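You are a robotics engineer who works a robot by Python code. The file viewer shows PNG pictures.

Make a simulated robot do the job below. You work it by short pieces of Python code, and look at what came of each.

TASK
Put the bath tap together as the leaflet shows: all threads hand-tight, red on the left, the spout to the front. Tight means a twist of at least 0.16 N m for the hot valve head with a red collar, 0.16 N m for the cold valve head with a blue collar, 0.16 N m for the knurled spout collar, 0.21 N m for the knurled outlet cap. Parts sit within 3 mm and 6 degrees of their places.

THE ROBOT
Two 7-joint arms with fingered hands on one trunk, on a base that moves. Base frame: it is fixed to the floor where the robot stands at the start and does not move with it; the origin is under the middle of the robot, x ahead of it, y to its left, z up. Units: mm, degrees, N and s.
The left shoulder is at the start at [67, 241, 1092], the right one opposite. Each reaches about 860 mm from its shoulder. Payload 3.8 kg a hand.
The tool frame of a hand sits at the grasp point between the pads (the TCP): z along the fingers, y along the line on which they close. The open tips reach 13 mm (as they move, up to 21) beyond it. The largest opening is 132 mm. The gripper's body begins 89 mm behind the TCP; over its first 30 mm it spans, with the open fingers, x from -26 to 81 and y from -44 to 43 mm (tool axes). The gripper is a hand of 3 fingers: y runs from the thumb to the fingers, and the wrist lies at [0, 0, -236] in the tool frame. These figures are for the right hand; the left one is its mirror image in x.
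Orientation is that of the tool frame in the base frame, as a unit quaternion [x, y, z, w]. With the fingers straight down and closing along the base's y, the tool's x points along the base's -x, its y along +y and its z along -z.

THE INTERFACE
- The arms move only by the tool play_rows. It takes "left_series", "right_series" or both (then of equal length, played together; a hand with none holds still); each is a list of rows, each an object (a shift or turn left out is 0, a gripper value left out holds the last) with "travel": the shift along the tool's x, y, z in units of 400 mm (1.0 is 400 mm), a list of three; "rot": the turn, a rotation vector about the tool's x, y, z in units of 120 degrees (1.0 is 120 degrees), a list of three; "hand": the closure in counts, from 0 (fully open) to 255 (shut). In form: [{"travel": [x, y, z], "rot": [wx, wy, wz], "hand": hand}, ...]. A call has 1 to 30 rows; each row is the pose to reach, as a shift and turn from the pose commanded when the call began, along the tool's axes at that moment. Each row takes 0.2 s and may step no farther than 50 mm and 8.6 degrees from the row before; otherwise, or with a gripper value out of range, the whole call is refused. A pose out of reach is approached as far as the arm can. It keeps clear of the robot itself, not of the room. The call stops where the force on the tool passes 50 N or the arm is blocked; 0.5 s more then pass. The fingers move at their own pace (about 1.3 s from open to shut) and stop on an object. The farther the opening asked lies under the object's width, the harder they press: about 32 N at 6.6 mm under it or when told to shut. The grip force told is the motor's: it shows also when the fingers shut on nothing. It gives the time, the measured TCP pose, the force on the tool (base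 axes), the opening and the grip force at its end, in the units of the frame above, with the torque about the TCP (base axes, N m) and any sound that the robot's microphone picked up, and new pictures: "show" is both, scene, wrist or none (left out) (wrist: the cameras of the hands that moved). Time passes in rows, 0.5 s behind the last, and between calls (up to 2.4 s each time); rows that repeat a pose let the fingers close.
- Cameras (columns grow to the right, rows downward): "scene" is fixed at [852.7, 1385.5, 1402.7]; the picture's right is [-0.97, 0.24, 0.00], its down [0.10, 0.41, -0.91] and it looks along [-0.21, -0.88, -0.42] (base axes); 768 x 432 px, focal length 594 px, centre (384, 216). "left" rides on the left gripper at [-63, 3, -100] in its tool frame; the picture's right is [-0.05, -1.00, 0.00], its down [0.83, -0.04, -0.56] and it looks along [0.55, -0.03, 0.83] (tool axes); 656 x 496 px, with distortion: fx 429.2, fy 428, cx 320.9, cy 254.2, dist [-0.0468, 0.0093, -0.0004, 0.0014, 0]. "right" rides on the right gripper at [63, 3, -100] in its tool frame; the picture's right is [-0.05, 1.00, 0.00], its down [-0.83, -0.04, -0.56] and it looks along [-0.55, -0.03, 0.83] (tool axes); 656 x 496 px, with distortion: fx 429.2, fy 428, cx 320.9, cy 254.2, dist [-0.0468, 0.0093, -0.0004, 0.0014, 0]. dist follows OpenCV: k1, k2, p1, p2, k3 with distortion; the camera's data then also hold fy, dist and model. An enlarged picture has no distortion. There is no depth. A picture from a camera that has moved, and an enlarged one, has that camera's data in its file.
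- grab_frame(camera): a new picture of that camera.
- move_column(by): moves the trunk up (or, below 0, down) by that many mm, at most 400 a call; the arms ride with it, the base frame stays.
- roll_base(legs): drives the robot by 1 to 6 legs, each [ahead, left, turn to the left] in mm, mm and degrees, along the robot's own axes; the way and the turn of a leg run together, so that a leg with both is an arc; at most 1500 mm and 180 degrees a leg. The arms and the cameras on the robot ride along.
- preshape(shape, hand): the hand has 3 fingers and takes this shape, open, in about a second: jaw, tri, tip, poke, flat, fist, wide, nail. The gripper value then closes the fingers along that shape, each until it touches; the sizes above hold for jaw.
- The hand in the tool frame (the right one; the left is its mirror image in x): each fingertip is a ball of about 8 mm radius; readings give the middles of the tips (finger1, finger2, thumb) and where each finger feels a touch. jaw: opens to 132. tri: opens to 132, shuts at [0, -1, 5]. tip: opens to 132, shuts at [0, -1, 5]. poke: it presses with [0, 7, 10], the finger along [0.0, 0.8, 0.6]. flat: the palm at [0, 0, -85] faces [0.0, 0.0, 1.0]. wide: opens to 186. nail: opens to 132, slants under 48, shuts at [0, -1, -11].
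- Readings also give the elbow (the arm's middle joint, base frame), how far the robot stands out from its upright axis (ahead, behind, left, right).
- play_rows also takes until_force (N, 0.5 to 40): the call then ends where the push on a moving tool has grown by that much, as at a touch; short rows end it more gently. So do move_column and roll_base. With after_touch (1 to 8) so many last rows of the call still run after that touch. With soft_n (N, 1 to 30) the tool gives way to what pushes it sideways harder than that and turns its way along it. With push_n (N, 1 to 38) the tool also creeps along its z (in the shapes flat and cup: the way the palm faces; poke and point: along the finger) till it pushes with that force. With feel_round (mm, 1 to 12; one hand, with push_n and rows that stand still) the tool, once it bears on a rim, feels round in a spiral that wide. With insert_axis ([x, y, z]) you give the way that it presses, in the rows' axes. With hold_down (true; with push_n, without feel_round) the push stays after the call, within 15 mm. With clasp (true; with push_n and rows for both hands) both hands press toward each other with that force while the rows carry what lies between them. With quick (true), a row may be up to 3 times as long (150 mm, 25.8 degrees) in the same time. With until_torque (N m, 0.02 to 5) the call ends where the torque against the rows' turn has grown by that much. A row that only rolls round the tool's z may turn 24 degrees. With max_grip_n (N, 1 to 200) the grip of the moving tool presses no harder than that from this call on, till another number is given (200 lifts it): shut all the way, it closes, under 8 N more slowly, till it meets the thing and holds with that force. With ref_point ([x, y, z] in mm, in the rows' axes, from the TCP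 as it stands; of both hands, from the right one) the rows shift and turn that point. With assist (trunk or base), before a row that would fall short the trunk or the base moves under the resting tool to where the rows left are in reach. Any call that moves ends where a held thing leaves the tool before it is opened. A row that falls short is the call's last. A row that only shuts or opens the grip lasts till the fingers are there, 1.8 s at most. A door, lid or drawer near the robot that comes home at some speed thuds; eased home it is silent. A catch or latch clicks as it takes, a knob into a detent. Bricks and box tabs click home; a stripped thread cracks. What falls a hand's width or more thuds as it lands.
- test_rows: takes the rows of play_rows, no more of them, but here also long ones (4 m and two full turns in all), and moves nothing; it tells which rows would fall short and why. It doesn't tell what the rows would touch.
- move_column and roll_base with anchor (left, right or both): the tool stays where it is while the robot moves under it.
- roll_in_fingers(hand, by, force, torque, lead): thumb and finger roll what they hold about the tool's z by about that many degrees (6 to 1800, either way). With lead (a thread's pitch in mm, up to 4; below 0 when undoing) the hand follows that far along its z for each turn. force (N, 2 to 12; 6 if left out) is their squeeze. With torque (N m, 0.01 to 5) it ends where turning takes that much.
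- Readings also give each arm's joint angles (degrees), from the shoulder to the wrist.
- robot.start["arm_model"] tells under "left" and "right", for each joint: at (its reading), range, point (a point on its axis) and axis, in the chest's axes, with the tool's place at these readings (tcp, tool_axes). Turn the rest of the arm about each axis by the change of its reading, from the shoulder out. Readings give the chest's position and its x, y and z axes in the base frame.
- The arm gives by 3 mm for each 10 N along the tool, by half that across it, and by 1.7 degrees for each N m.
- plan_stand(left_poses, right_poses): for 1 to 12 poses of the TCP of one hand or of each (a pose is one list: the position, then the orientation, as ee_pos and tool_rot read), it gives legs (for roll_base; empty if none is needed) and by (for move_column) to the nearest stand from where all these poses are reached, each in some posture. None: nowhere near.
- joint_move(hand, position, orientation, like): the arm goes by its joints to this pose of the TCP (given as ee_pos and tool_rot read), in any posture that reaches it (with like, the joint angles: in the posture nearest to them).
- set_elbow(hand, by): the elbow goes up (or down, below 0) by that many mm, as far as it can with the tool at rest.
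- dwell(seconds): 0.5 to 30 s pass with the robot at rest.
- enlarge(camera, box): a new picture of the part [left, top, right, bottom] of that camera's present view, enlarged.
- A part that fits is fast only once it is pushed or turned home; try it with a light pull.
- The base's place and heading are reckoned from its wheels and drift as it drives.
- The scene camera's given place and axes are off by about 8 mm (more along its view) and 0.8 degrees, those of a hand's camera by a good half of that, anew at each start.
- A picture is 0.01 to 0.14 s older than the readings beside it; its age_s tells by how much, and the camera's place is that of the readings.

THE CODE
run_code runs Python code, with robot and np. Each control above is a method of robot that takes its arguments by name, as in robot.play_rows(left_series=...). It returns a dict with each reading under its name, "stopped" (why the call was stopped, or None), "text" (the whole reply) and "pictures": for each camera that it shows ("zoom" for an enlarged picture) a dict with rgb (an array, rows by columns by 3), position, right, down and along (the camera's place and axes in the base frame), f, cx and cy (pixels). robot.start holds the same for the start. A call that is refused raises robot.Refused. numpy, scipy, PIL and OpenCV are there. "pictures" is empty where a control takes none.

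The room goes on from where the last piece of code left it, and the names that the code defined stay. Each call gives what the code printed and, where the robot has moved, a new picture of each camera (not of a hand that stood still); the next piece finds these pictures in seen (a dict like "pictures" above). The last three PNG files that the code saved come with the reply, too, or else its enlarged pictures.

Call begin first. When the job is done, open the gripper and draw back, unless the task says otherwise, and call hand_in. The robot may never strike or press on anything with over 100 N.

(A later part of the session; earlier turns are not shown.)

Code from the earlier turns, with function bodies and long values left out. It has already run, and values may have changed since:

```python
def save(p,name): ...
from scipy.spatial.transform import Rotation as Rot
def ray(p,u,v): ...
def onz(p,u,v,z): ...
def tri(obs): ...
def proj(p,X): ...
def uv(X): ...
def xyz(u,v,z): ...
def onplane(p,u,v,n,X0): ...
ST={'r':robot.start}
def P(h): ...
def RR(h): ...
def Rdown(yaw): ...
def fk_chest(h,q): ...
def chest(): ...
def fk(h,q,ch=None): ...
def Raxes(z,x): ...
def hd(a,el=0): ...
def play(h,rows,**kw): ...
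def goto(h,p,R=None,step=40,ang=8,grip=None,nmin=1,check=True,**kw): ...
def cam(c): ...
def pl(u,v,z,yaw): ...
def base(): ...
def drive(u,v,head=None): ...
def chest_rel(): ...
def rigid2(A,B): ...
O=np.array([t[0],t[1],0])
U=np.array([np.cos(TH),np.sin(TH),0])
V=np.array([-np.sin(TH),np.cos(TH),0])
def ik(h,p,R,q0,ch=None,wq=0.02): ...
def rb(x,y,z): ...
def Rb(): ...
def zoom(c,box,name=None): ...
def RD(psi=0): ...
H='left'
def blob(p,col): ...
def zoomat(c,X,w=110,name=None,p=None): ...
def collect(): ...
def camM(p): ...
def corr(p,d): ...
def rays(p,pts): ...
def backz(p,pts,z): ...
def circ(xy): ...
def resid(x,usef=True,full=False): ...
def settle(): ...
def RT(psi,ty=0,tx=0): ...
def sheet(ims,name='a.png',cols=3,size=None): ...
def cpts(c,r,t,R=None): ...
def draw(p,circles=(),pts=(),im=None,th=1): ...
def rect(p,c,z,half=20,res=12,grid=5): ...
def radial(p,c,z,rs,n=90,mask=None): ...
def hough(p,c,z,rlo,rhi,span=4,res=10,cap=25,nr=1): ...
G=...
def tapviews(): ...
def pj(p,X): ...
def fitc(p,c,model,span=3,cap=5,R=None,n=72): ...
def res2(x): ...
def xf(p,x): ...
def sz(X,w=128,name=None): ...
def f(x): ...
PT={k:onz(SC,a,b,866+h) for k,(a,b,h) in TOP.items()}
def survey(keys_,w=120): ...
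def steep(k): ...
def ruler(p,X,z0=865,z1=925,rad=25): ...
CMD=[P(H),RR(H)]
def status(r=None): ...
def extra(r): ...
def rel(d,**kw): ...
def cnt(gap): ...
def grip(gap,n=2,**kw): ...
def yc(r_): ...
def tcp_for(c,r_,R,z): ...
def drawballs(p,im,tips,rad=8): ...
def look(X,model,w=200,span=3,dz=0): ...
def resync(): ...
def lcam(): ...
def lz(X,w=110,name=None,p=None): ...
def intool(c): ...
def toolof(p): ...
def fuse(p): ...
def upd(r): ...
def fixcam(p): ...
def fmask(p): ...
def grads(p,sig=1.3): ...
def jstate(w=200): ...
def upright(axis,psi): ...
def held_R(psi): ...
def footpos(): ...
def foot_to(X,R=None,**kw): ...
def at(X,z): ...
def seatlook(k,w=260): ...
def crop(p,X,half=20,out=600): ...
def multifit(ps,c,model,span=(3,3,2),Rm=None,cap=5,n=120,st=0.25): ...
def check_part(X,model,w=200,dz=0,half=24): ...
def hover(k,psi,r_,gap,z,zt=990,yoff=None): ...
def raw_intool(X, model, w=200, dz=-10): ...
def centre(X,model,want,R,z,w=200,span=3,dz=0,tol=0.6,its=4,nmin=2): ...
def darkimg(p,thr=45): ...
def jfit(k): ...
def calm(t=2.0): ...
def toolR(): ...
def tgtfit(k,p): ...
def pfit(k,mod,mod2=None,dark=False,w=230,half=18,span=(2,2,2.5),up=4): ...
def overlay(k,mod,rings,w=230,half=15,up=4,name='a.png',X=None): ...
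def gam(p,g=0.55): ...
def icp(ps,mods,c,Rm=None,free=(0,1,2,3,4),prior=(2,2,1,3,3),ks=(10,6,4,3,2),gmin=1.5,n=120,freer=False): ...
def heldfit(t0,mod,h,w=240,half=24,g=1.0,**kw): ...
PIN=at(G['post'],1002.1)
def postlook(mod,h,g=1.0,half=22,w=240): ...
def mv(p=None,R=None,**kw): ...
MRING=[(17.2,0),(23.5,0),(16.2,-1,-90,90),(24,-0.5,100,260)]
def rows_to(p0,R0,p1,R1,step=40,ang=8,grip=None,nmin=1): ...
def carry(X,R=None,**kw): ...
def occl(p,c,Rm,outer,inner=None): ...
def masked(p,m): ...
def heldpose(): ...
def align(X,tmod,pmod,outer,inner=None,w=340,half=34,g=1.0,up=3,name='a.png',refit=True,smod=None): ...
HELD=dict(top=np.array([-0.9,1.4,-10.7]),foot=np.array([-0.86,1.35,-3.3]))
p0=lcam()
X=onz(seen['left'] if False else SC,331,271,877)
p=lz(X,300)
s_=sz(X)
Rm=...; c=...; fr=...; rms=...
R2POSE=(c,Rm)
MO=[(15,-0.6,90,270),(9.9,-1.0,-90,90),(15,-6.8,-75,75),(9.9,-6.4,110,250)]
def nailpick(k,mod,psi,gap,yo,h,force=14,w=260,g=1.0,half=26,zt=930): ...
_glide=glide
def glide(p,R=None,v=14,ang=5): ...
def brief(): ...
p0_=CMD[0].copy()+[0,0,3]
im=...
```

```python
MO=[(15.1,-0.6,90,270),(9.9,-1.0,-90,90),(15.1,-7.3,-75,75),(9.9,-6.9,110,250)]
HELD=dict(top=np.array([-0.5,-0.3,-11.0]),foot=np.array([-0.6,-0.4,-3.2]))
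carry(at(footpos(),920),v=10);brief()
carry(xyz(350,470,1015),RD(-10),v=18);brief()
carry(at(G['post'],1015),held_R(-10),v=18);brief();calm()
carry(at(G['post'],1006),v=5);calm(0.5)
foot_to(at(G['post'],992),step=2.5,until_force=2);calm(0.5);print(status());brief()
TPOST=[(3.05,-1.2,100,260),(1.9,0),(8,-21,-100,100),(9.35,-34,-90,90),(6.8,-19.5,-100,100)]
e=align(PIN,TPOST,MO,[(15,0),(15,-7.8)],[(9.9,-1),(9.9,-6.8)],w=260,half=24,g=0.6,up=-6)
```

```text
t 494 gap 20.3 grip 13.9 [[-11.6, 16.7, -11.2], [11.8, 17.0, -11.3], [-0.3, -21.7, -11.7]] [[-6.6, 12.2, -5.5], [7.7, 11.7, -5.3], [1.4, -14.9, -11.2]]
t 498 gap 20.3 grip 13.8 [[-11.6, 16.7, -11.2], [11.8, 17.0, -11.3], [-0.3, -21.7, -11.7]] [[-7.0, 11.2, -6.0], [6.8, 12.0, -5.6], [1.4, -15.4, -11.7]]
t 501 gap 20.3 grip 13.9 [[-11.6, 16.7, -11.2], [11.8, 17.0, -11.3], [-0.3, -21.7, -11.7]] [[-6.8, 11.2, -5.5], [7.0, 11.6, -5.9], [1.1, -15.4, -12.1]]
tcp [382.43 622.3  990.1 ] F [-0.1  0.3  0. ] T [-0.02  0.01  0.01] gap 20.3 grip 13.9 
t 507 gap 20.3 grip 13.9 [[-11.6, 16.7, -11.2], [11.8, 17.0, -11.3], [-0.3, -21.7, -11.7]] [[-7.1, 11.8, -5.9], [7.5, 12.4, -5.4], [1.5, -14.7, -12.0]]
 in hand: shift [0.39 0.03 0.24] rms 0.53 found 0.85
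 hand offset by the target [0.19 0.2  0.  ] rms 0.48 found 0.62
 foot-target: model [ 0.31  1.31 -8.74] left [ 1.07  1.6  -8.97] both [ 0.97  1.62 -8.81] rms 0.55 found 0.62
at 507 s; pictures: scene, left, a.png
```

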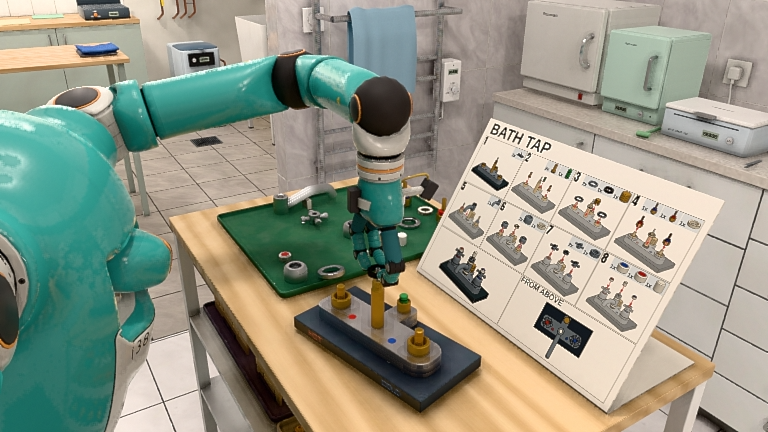

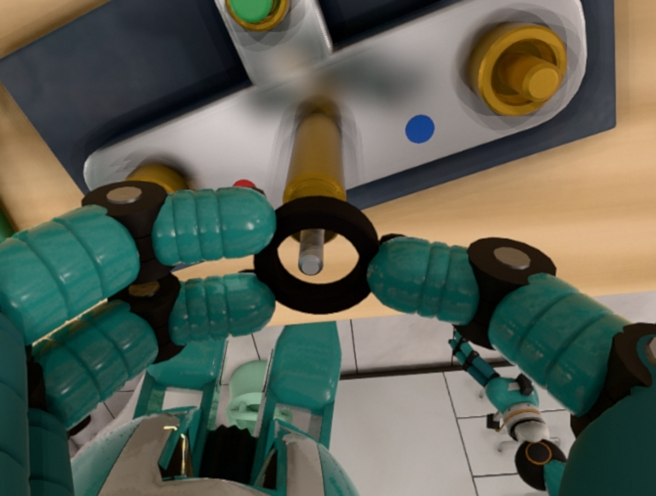

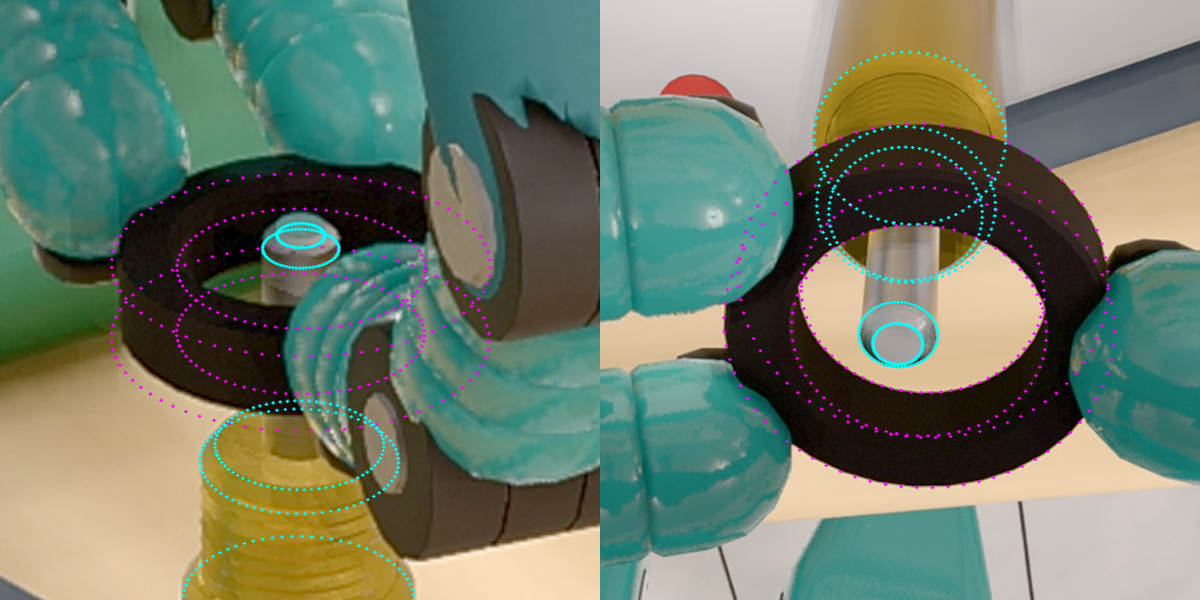

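```python
import inspect
def align(X,tmod,pmod,outer,inner=None,w=340,half=34,g=1.0,up=3,name='a.png',refit=True,smod=None,quiet=False):
    h=np.linalg.norm(HELD['top']-HELD['foot']);p=gam(lz(X+[0,0,up],w),g);top,Rm=heldpose()
    if refit:
        c,R2,rms,fr=icp([p],[pmod],top,Rm,prior=(1,1,0.1,0.5,0.5),ks=(8,6,4,3,2))
        if not quiet: print(' in hand: shift',intool(c)-HELD['top'],'rms %.2f found %.2f'%(rms,fr))
        top,Rm=c,R2
    pm=masked(p,occl(p,top,Rm,outer,inner))
    c,_,rms,fr=icp([pm],[tmod],X,None,free=(0,1),prior=(0.8,0.8,1,1,1),ks=(10,8,6,4,3,2),gmin=1.0);d=X-c
    if not quiet: print(' hand offset by the target',uv(d+O)-uv(O),'rms %.2f found %.2f'%(rms,fr))
    p['position']=p['position']+d;top=top+d
    s_=gam(sz(X+[0,0,10]),g);smod=smod or pmod
    c,_,rms,fr=icp([s_,p],[smod,pmod],top,Rm,free=(0,1,2),prior=(1.5,1.5,1.5,1,1),ks=(7,5,4,3,2,2))
    f1=top-h*Rm[:,2];f2=c-h*Rm[:,2]
    print(' foot-target: model',uv(footpos())-uv(X),'left',uv(f1)-uv(X),'both',uv(f2)-uv(X),'rms %.2f found %.2f'%(rms,fr))
    ov=[(c+m[1]*Rm[:,2],m[0],(255,0,255),Rm) for m in pmod]+[(X+[0,0,m[1]],m[0]) for m in tmod]
    sheet([draw(crop(s_,X+[0,0,up],half),ov),draw(crop(p,X+[0,0,up],half),ov)],name);return f2-X
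HELD=dict(top=np.array([-1.0,-0.3,-12.1]),foot=np.array([-1.1,-0.4,-4.3]))
def oal(**kw): return align(PIN,TPOST,MO,[(15,0),(15,-7.8)],[(9.9,-1),(9.9,-6.8)],w=280,half=26,g=0.6,up=-10,**kw)
rel(-0.3*U-1.6*V-[0,0,7],step=3);settle();e=oal()
rel([-0.7*e[0],-0.7*e[1],-10],step=2,until_force=3);print(status());settle();e=oal()
```

```text
in hand: shift [0.88 0.43 1.06] rms 0.54 found 0.84
 hand offset by the target [-0.33 -0.42  0.  ] rms 0.41 found 0.16
 foot-target: model [ -0.84  -0.39 -15.34] left [ -0.13  -0.96 -16.37] both [ -0.12  -0.94 -16.38] rms 0.59 found 0.63
tcp [381.46 620.3  971.4 ] F [-0.2 -0.2 -0.1] T [-0.01  0.   -0.04] gap 20.7 grip 13.7 
 in hand: shift [0.8  0.42 0.91] rms 0.52 found 0.84
 hand offset by the target [ 0.4 -0.6  0. ] rms 0.70 found 0.64
 foot-target: model [ -0.49  -0.05 -25.74] left [  0.84  -0.81 -26.62] both [  0.06  -0.71 -25.26] rms 0.75 found 0.66
at 510 s; pictures: scene, left, a.png
```

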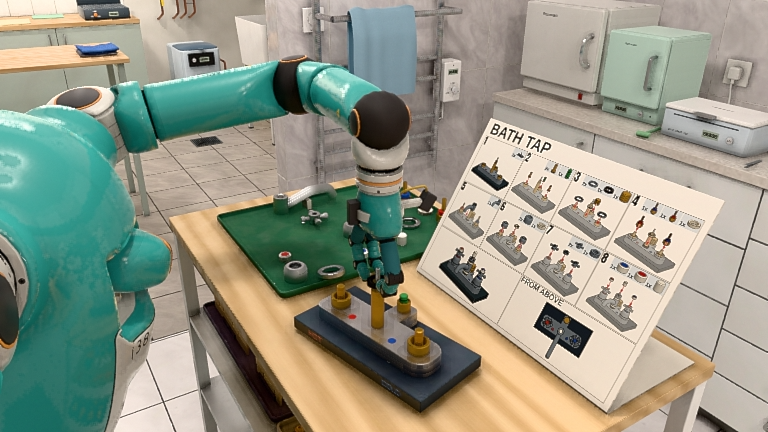

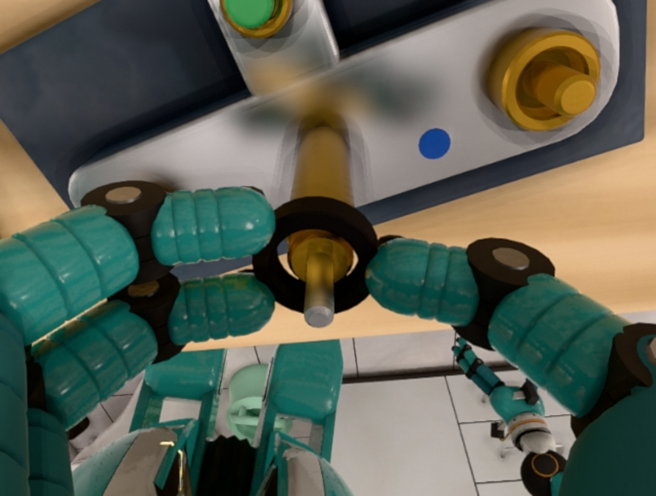

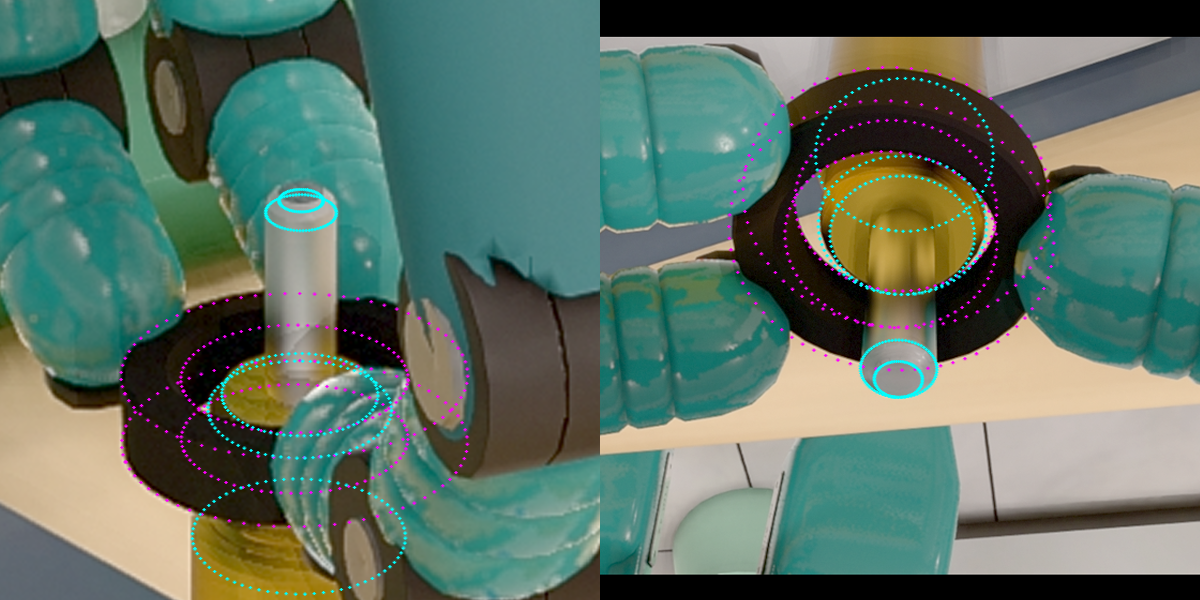

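```python
r=rel(0.55*V+[0,0,-3],step=2)
r=rel([0,0,-15],step=1.5,until_force=3);print(status());brief()
if not r['stopped']:
    r=rel([0,0,919.5-CMD[0][2]],step=2,until_force=3.5);print(status());brief()
s_=sz(at(G['post'],950));sheet([crop(s_,at(G['post'],950),60),sz(at(G['post'],1000))],size=(700,600))
```

```text
tcp [380.47 622.42 955.  ] F [0.5 0.  0.8] T [ 0.02  0.01 -0.01] gap 20.2 grip 13.9 
t 514 gap 20.2 grip 13.9 [[-11.6, 16.7, -11.2], [11.8, 17.0, -11.3], [-0.1, -21.2, -12.0]] [[-7.0, 11.8, -6.2], [6.9, 11.6, -5.6], [1.2, -14.7, -12.8]]
tcp [380.25 622.07 920.2 ] F [ 1.1 -0.6 -1.6] T [ 0.02  0.01 -0.01] gap 20.2 grip 14.1 
t 518 gap 20.2 grip 14.1 [[-11.6, 16.7, -11.2], [11.8, 17.0, -11.3], [-0.1, -21.2, -12.0]] [[-7.1, 11.6, -6.3], [6.6, 11.5, -4.5], [0.5, -15.4, -12.0]]
at 518 s; pictures: scene, left, a.png
```

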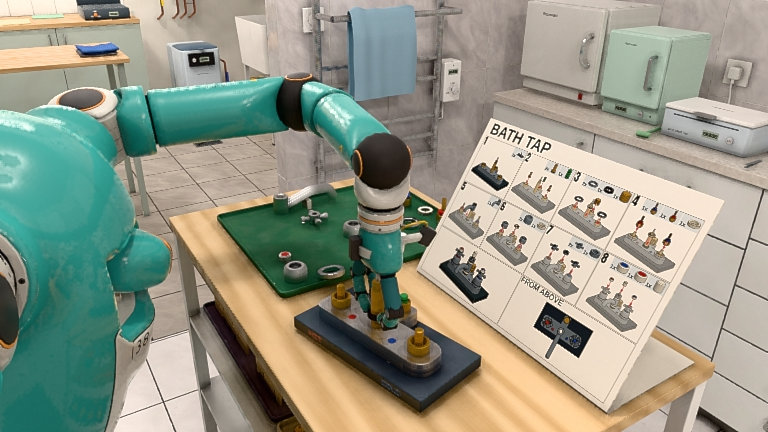

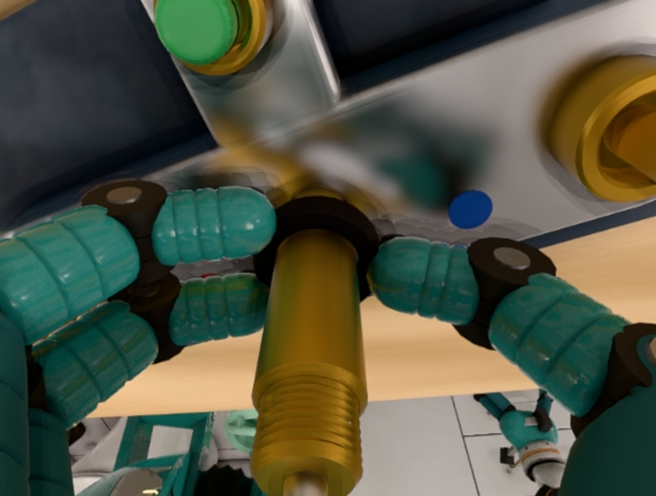

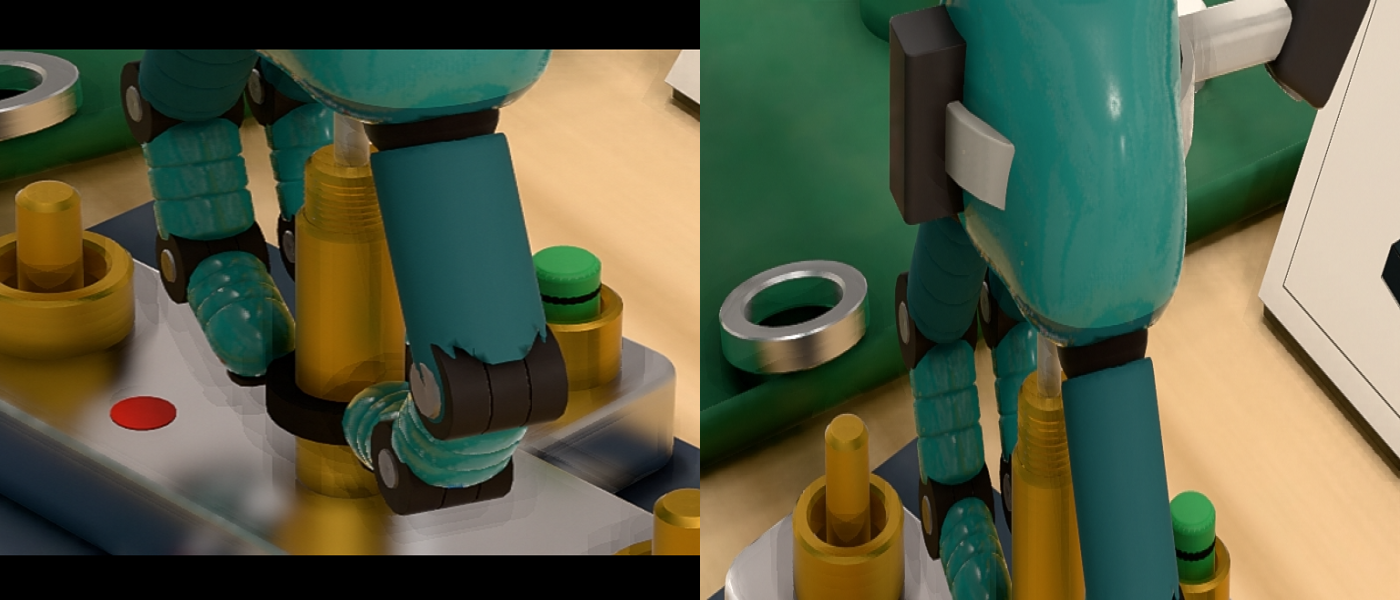

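```python
r=grip(33,3);print(status(),extra(r))
r=rel([0,0,100],step=8,until_force=4);print(status())
s_=sz(at(G['post'],920));ov=[(G['post']+[0,0,7.8],15),(G['post'],15)]
sheet([draw(gam(crop(s_,at(G['post'],915),28)),ov)])
```

```text
tcp [380.25 622.07 920.  ] F [-0.3 -0.4  0.4] T [0.   0.   0.04] gap 31.4 grip 0.0  ['left_mean force: [-0.03, 0.03, 0.08]', 'left_fingertips: [[-12.1, 25.1, -10.4], [12.1, 24.0, -10.5], [0.7, -25.8, -12.4]]', "left joints allow a turn about the tool's z of: [170.0, -170.0]"]
tcp [ 383.7   622.31 1018.2 ] F [ 0.4 -0.4 -0.7] T [ 0.01 -0.01  0.01] gap 31.4 grip 0.1
at 524 s; pictures: scene, left, a.png
```

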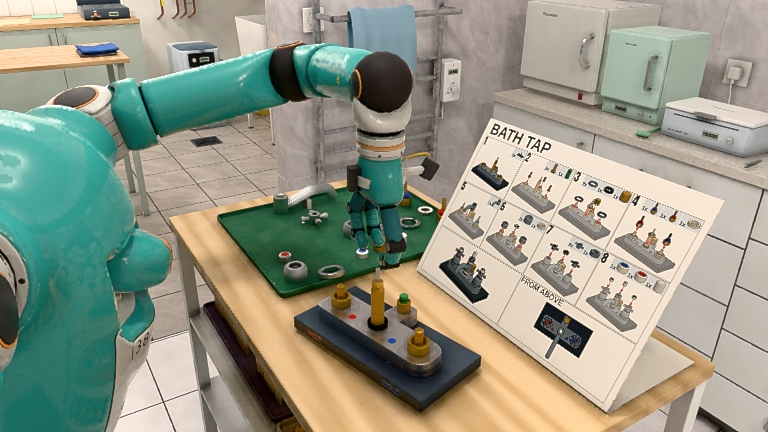

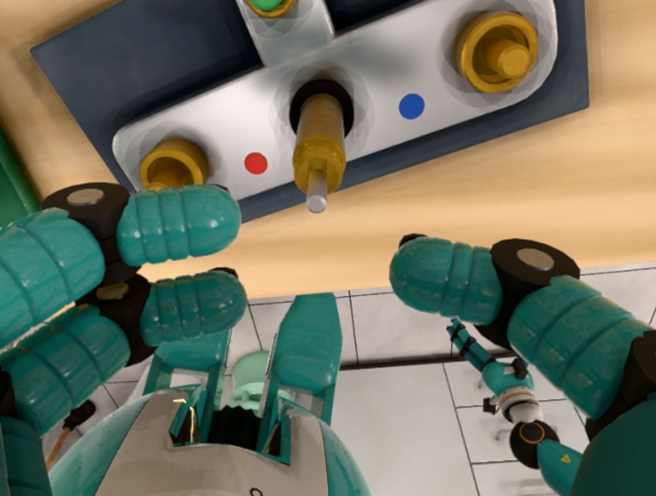

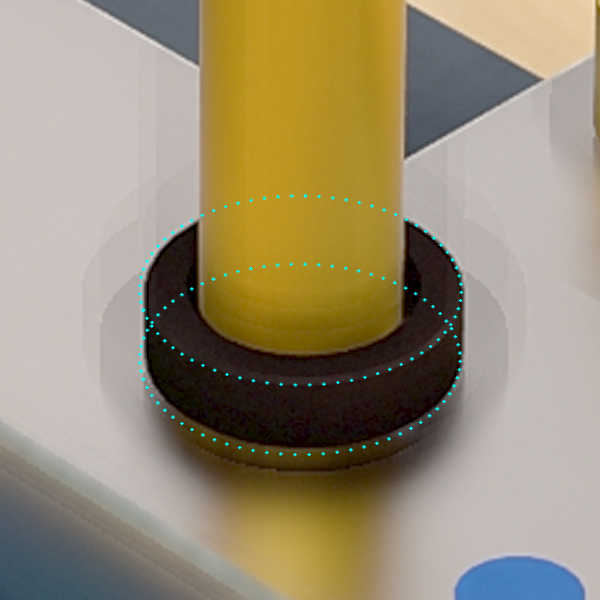

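```python
c2,Rm2=R2POSE;R=Rot.from_rotvec(np.radians(7)*U)*RD(0);ax=R.apply([0,0,1])
glide(at(CMD[0],1030),v=20);grip(48,1)
glide(xyz(345,400,1000),RD(0),v=25)
want=np.array([0,0.9,-11.0]);pg=c2-R.apply(want)
glide(pg-ax*20,R,v=15);calm()
for i in range(3):
    p=lz(c2,340);c,Rm,rms,fr=icp([p,sz(c2)],[MRING,MRING],c2,Rm2,prior=(2,2,0.3,0.5,0.5),ks=(14,10,6,4,2));t=intool(c);print(uv(c),t,rms,fr)
    rel(R.apply([t[0]-want[0],t[1]-want[1],2 if i<2 else 0]));settle()
r=rel(ax*19,step=1.5,until_force=2);print(status());brief()
p=lz(c2,400);c,Rm,rms,fr=icp([p],[MRING],c2,Rm2,prior=(2,2,0.3,0.5,0.5),ks=(14,10,6,4,2));print(uv(c),intool(c))
sheet([crop(p,c2,45),crop(sz(c2+15*V),c2+15*V,55)])
```

```text
[344.33 404.64 879.4 ] [-2.01 -0.2   8.04] 0.595302066530167 0.8884180790960452
[344.   404.98 879.3 ] [0.4  0.11 6.4 ] 0.6376571829688212 0.7612994350282486
[343.81 404.48 878.47] [-0.22  1.43  5.05] 0.7253576060362465 0.7740112994350282
tcp [344.31 406.75 866.7 ] F [-0.8  0.3  0.4] T [-0.04  0.   -0.02] gap 48.6 grip 0.0 STOP: stopped in row 14 (left hand): the force on the tool changed by as much as was asked; the commanded pose now lies on the row's line, as far along as the tool got
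t 540 gap 48.6 grip 0.0 [[-12.0, 31.7, -11.4], [12.2, 31.7, -11.4], [0.4, -33.0, -11.7]] [[-10.4, 28.2, -1.9], None, None]
[345.06 403.6  878.59] [  0.78   2.18 -12.19]
at 540 s; pictures: scene, left, a.png
```

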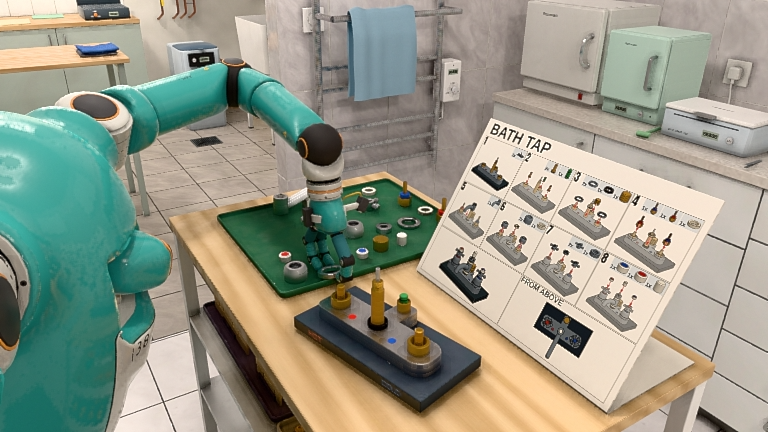

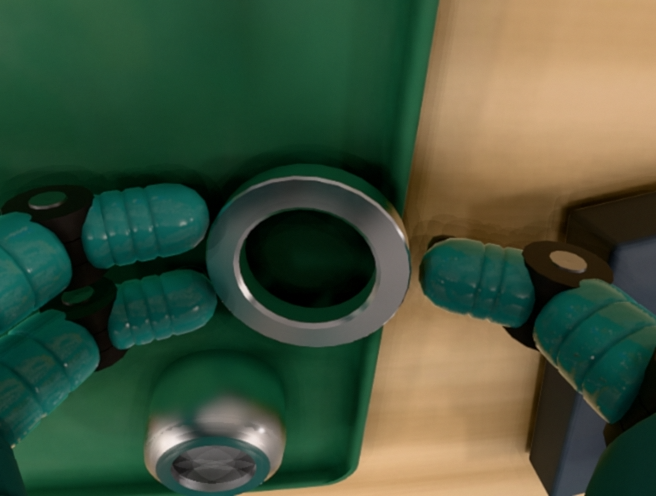

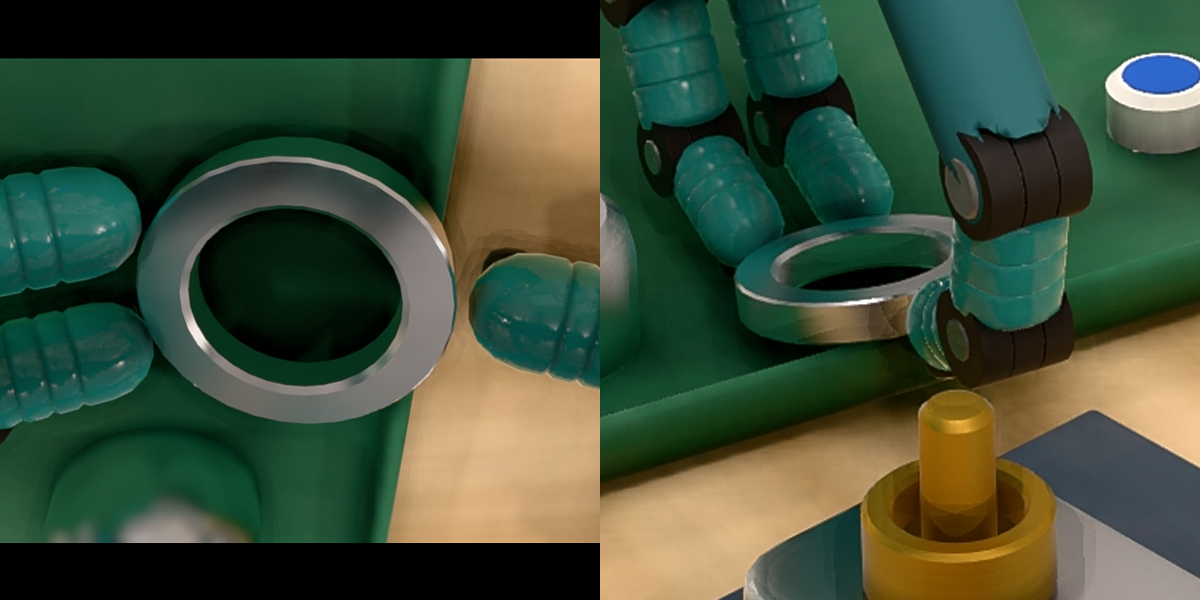

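```python
r=rel(R.apply([0.5,0.6,0]),contact=True)
r=play(H,[{'hand':255}]*3,max_grip_n=14);print(status());brief()
r=rel([0,0,12],step=3);brief()
top,foot,im,ov=heldfit(np.array([0,1,-12]),MRING,7.6,w=360,half=34)
glide(CMD[0]+[0,0,3]-25*V-20*U,RD(0),v=8);brief()
p0_=CMD[0].copy()
for i in range(8):
    glide(p0_+(-25*V if i%2==0 else 0*V),RD(-12 if i%2==0 else 0),v=14)
brief()
top,foot,im2,ov=heldfit(top,MRING,7.6,w=360,half=34)
sheet([im,im2])
```

```text
tcp [343.46 407.35 866.5 ] F [0.4 0.6 0.4] T [-0.01  0.01  0.  ] gap 40.0 grip 14.0 
t 542 gap 40.0 grip 14.0 [[-12.0, 28.6, -11.2], [12.1, 28.2, -11.0], [0.2, -27.4, -11.8]] [[-9.8, 23.0, -10.0], [9.4, 23.0, -10.4], [-0.6, -22.1, -10.9]]
t 543 gap 40.0 grip 14.2 [[-12.0, 28.6, -11.2], [12.1, 28.2, -11.0], [0.2, -27.4, -11.8]] [[-10.9, 23.5, -10.1], [10.4, 23.1, -10.5], [0.0, -21.4, -10.8]]
held top [  0.34   2.2  -12.33] foot [ 0.4   1.33 -4.79] lean 6.6 rms 0.29 found 0.79
t 545 gap 40.0 grip 13.8 [[-12.0, 28.6, -11.2], [12.1, 28.2, -11.0], [0.2, -27.4, -11.8]] [[-10.3, 22.8, -9.9], [10.0, 24.3, -9.5], [-0.5, -22.2, -11.4]]
t 555 gap 39.0 grip 13.5 [[-12.4, 26.9, -11.0], [12.2, 26.8, -11.5], [-0.2, -28.0, -10.9]] [[-7.0, 24.0, -3.5], [6.6, 23.5, -3.9], [0.7, -21.9, -10.4]]
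held top [ -1.19   3.25 -12.18] foot [-1.5   3.41 -4.59] lean 2.6 rms 0.77 found 0.47
at 555 s; pictures: scene, left, a.png
```

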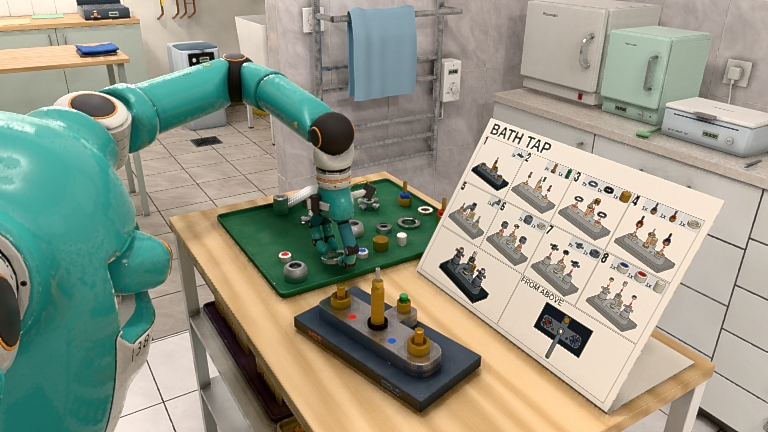

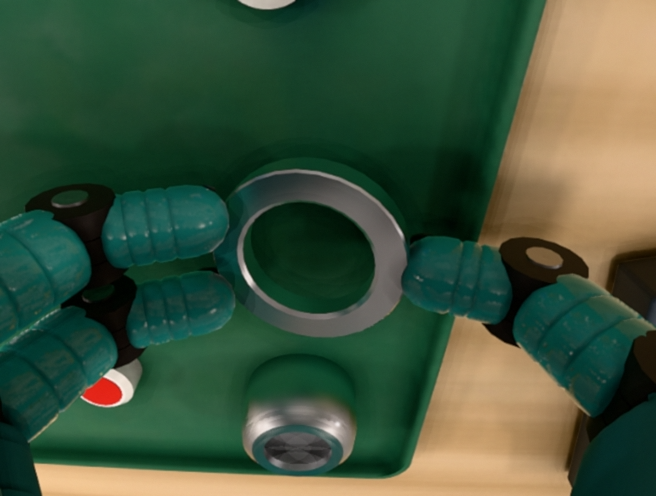

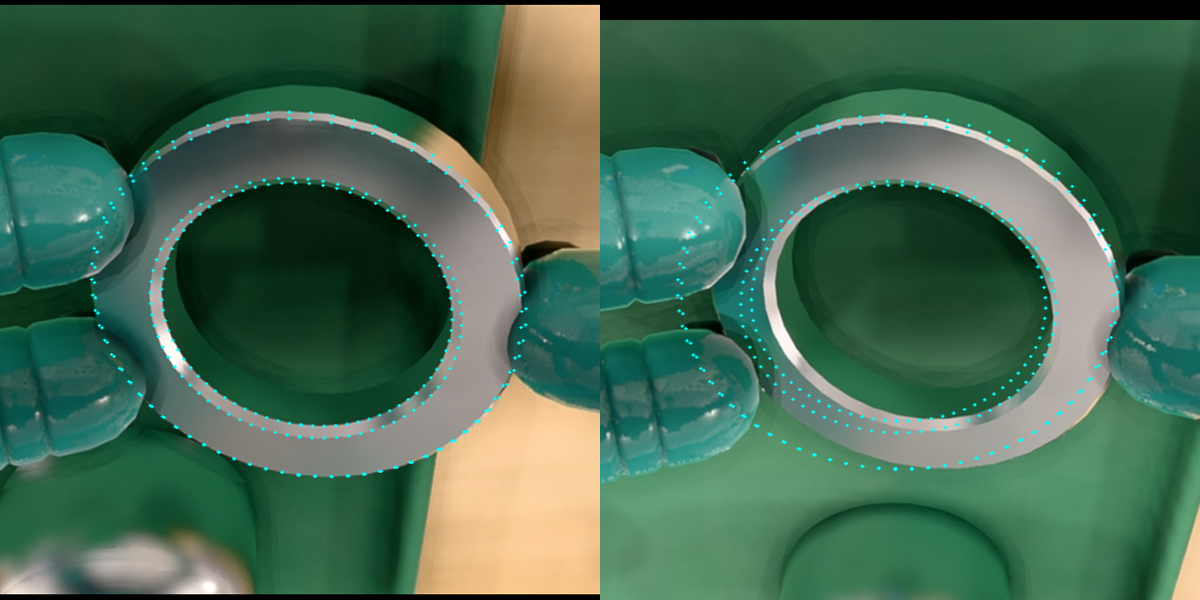

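```python
glide(CMD[0]-28*V,v=8);brief()
r=rel([0,0,-22],step=1.5,until_force=2);print(status());brief()
r=mv(nmin=5,hold=0,push_n=6);print(status());brief()
r=mv(nmin=5,hold=0,push_n=8);print(status());brief()
X=CMD[0]+CMD[1].apply([0,1,-11]);p=lz(X,400)
sheet([crop(p,X,40),crop(sz(X),X,45)])
```

```text
t 557 gap 38.9 grip 13.8 [[-12.4, 26.9, -11.0], [12.2, 26.8, -11.5], [-0.2, -28.0, -10.9]] [[-7.3, 23.0, -4.4], [6.9, 22.7, -3.4], [0.6, -22.1, -9.6]]
tcp [324.12 354.76 867.6 ] F [-0.6 -0.2  0.1] T [ 0.01 -0.02  0.02] gap 38.9 grip 14.0 STOP: stopped in row 11 (left hand): the force on the tool changed by as much as was asked; the commanded pose now lies on the row's line, as far along as the tool got
t 559 gap 38.9 grip 14.0 [[-12.4, 26.9, -11.0], [12.2, 26.8, -11.5], [-0.2, -28.0, -10.9]] [[-7.6, 22.9, -4.2], [7.4, 23.0, -3.1], [1.3, -22.1, -10.3]]
tcp [322.88 356.11 866.9 ] F [0.2 0.3 4.9] T [-0.15 -0.04 -0.01] gap 39.1 grip 13.9 
t 561 gap 39.1 grip 13.9 [[-12.4, 26.9, -11.0], [12.2, 26.8, -11.5], [-0.2, -28.0, -10.9]] [[-7.9, 23.0, -3.3], [7.8, 23.2, -4.5], [1.5, -22.5, -8.9]]
tcp [322.63 355.98 866.6 ] F [0.6 1.5 6.3] T [-0.15 -0.1   0.  ] gap 39.2 grip 13.9 
t 562 gap 39.2 grip 13.9 [[-12.4, 26.9, -11.0], [12.4, 28.1, -12.9], [-0.2, -28.0, -10.9]] [[-8.4, 22.5, -4.5], [8.3, 22.8, -4.0], [1.1, -22.6, -10.4]]
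at 562 s; pictures: scene, left, a.png
```

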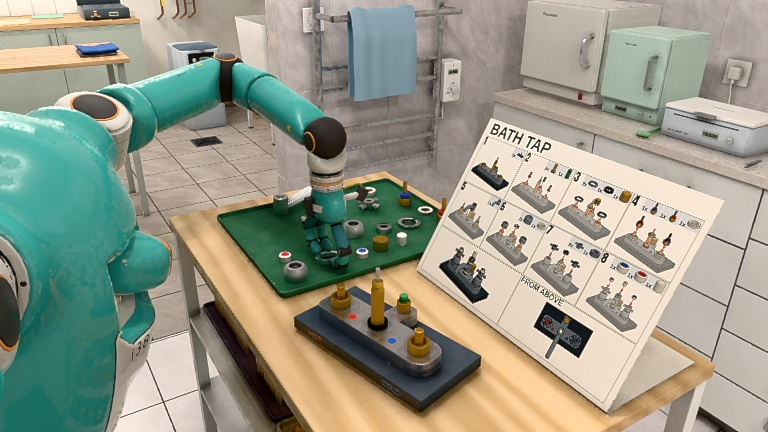

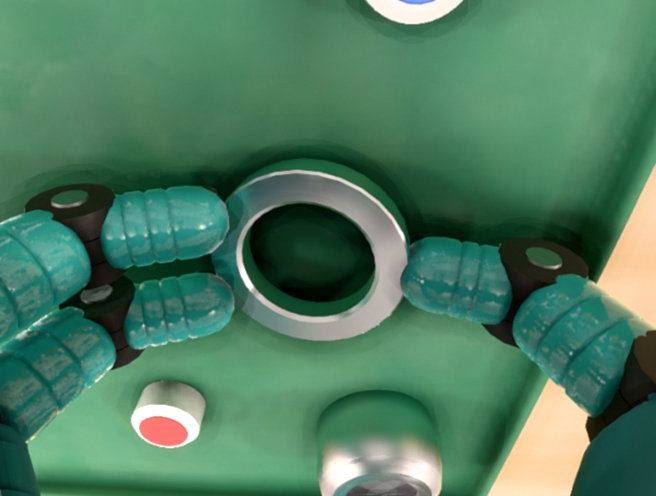

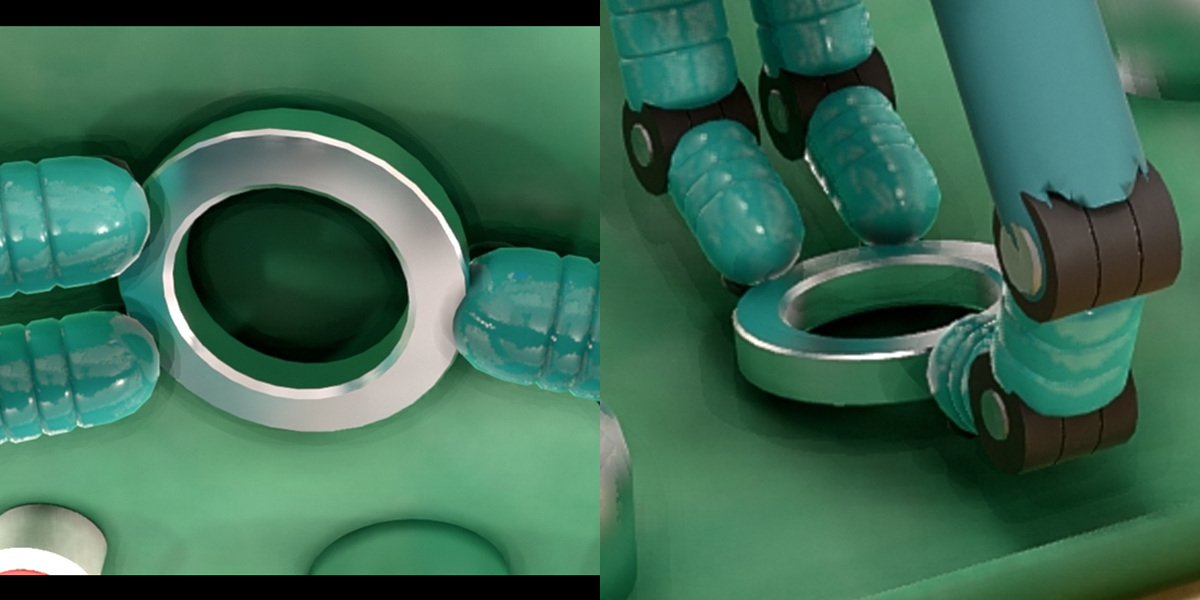

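```python
r=rel([0,0,1.5]);r=grip(48,3);brief()
r=rel([0,0,10],step=4);calm(1)
MRING=[(17.2,0),(23.5,0),(16.2,-1,-90,90),(24,-0.5,100,260)]
c,sc,p=look(xyz(323,353,873.3),MRING,400,span=6);print(uv(c),sc);PT['ring2']=c
im,ov=nailpick('ring2',MRING,0,48,1.0,7.8,force=22,w=360,half=34,zt=875)
def shake(n=8,d=-20*V,dpsi=-12,fit=None):
    p0_=CMD[0].copy();R0_=CMD[1]
    for i in range(n):
        glide(p0_+(d if i%2==0 else 0*d),Rot.from_euler('z',dpsi if i%2==0 else 0,degrees=True)*R0_,v=14);brief()
        if fit and i%2==1: fit()
def rf():
    top,foot,im,ov=heldfit(HELD['top'],MRING,7.8,w=360,half=34);HELD.update(top=top,foot=foot);ST['im']=im
shake(8,fit=rf)
sheet([im,ST['im']])
```

```text
t 564 gap 48.8 grip 0.1 [[-11.6, 31.8, -11.4], [12.5, 32.1, -10.4], [-0.1, -33.1, -10.9]] None
[323.87 352.87 873.3 ] 0.7803973608265861
 seen [324.28 353.43 873.3 ] score 0.80 in tool [-1.07  1.06  6.65]
 seen [324.1  353.65 873.3 ] score 0.79 in tool [0.43 0.4  0.99]
 seen [324.07 352.7  873.3 ] score 0.78 in tool [0.48 1.77 0.63]
 seen [323.54 352.76 873.3 ] score 0.79 in tool [-0.74  1.19  0.92]
tcp [323.71 353.52 862.5 ] F [ 0.2 -0.2  0.4] T [0.02 0.   0.  ] gap 48.8 grip 0.1 STOP: stopped in row 10 (left hand): the force on the tool changed by as much as was asked; the commanded pose now lies on the row's line, as far along as the tool got
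tcp [323.96 353.97 862.4 ] F [-0.2 -0.5  2.6] T [-0.03 -0.03  0.  ] gap 48.8 grip 0.2  ['left_fingertips: [[-11.6, 31.8, -11.4], [12.5, 32.1, -10.4], [0.0, -33.5, -11.5]]', 'left_touch: [[-11.3, 28.4, -2.0], [12.1, 28.9, -2.6], [0.0, -28.1, -3.6]]']
tcp [325.   354.57 861.7 ] F [-0.8 -0.8  1.9] T [0.04 0.01 0.04] gap 40.2 grip 22.1  ['left_fingertips: [[-12.7, 27.8, -11.7], [11.8, 28.3, -10.3], [0.1, -27.8, -12.2]]', 'left_touch: [[-9.5, 23.1, -8.0], [8.4, 23.6, -8.7], [1.0, -22.0, -8.7]]']
tcp [325.58 352.49 870.3 ] F [0.8 0.1 0.4] T [-0.01  0.02  0.  ] gap 39.5 grip 21.9  ['left_fingertips: [[-12.7, 27.8, -11.7], [11.8, 28.3, -10.3], [0.1, -27.8, -12.2]]', 'left_touch: [[-8.4, 22.9, -8.3], [9.0, 23.0, -8.8], [1.3, -21.3, -9.2]]']
held top [  0.03   1.93 -11.09] foot [ 0.04  1.98 -3.29] lean 0.4 rms 0.21 found 0.86
t 579 gap 39.5 grip 21.8 [[-12.7, 27.8, -11.7], [11.8, 28.3, -10.3], [0.1, -27.8, -12.2]] [[-9.5, 22.8, -7.9], [8.9, 22.9, -8.5], [1.2, -21.9, -8.1]]
t 580 gap 39.5 grip 21.8 [[-12.7, 27.8, -11.7], [11.8, 28.3, -10.3], [0.1, -27.8, -12.2]] [[-9.1, 22.4, -7.4], [9.5, 23.0, -9.4], [0.9, -21.7, -9.4]]
held top [  0.05   1.92 -11.06] foot [ 0.06  1.97 -3.26] lean 0.4 rms 0.21 found 0.86
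t 581 gap 39.5 grip 22.1 [[-12.7, 27.8, -11.7], [11.8, 28.3, -10.3], [0.1, -27.8, -12.2]] [[-8.3, 23.0, -8.2], [8.3, 22.2, -8.9], [1.6, -22.0, -8.4]]
t 582 gap 39.5 grip 22.3 [[-12.7, 27.8, -11.7], [11.8, 28.3, -10.3], [0.1, -27.8, -12.2]] [[-9.6, 23.2, -7.6], [9.1, 22.8, -9.2], [0.7, -21.8, -8.5]]
held top [  0.03   1.91 -11.08] foot [ 0.03  1.96 -3.28] lean 0.4 rms 0.21 found 0.86
t 584 gap 39.5 grip 21.8 [[-12.7, 27.8, -11.7], [11.8, 28.3, -10.3], [0.1, -27.8, -12.2]] [[-8.6, 22.6, -7.6], [9.4, 22.8, -9.5], [1.3, -22.0, -9.3]]
t 585 gap 39.5 grip 21.9 [[-12.7, 27.8, -11.7], [11.8, 28.3, -10.3], [0.1, -27.8, -12.2]] [[-9.0, 23.1, -7.2], [10.0, 23.2, -9.1], [1.1, -21.7, -8.5]]
held top [  0.07   1.91 -11.02] foot [ 0.08  1.96 -3.22] lean 0.4 rms 0.21 found 0.86
t 586 gap 39.5 grip 22.1 [[-12.7, 27.8, -11.7], [11.8, 28.3, -10.3], [0.1, -27.8, -12.2]] [[-8.7, 22.8, -8.1], [8.7, 22.8, -8.5], [1.0, -21.5, -9.1]]
t 587 gap 39.5 grip 21.9 [[-12.7, 27.8, -11.7], [11.8, 28.3, -10.3], [0.1, -27.8, -12.2]] [[-8.8, 23.5, -8.2], [9.0, 22.3, -9.2], [0.8, -21.7, -8.5]]
held top [  0.07   1.9  -11.01] foot [ 0.07  1.96 -3.21] lean 0.5 rms 0.21 found 0.86
at 587 s; pictures: scene, a.png
```

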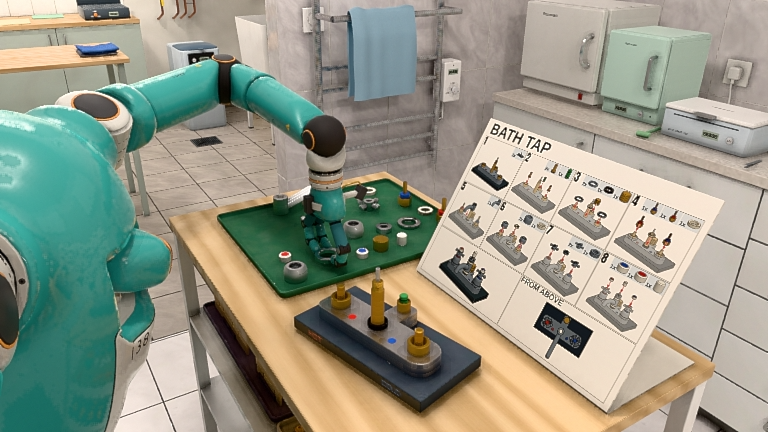

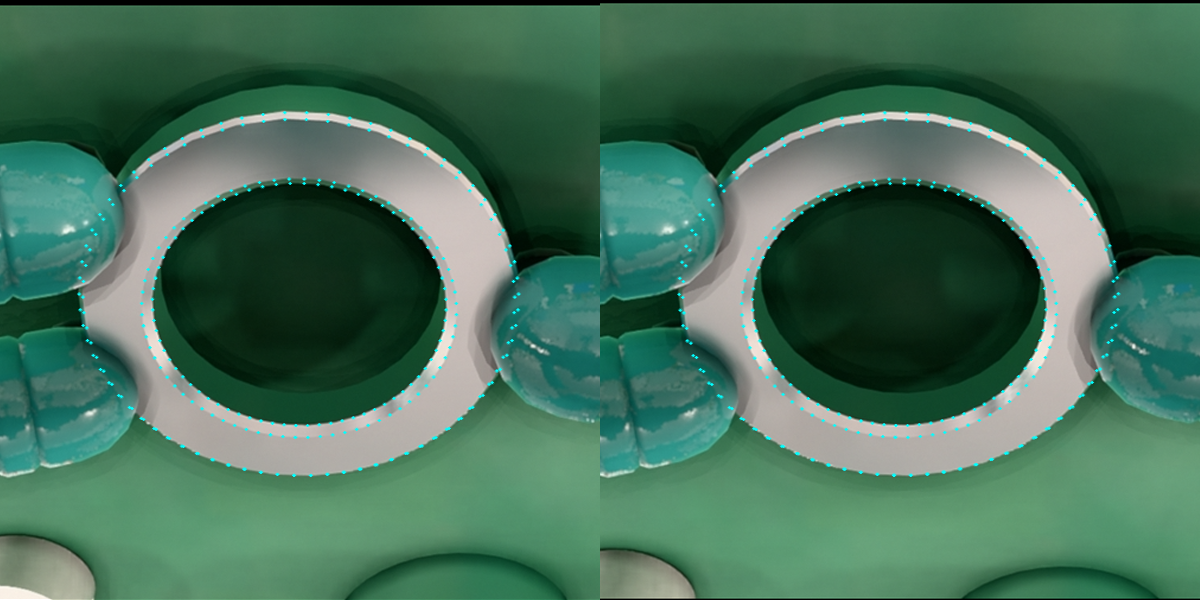

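```python
carry(at(footpos(),925),v=12);brief()
carry(at(G['hot'],950)-25*V,held_R(-31),v=18);brief()
carry(at(G['hot'],950),v=10);calm();rf()
carry(at(G['hot'],926.5),v=6);calm(1);brief()
TSEAT=[(11.6,0),(14.6,0),(15.6,-1,-100,100),(10.3,-1.2),(15.6,-14,-80,80)]
def ral(k,**kw): return align(G[k],TSEAT,MRING,[(24,0),(24,-7.8)],[(16.2,-1),(16.2,-6.8)],w=380,**kw)
e=ral('hot')
```

```text
t 589 gap 39.5 grip 22.3 [[-12.7, 27.8, -11.7], [11.8, 28.3, -10.3], [0.1, -27.8, -12.2]] [[-9.2, 22.6, -8.1], [9.0, 23.1, -9.2], [0.5, -22.5, -8.9]]
t 592 gap 39.3 grip 22.0 [[-12.7, 27.8, -11.7], [11.8, 28.3, -10.3], [0.1, -27.8, -12.2]] [[-8.1, 22.9, -8.2], [8.2, 23.6, -9.0], [0.6, -22.8, -8.9]]
held top [  0.06   1.82 -10.91] foot [ 0.03  1.89 -3.11] lean 0.6 rms 0.29 found 0.82
t 598 gap 39.3 grip 22.1 [[-12.7, 27.8, -11.7], [11.8, 28.3, -10.3], [0.1, -27.8, -12.2]] [[-8.1, 22.6, -8.0], [8.8, 23.6, -9.1], [0.9, -22.0, -9.5]]
 in hand: shift [-0.01  0.01 -0.  ] rms 0.28 found 0.84
 hand offset by the target [-0.32 -1.    0.  ] rms 0.64 found 0.55
 foot-target: model [-0.54  0.89  3.04] left [-0.88 -0.12  3.04] both [-0.93 -0.1   3.13] rms 0.51 found 0.60
at 598 s; pictures: scene, left, a.png
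```

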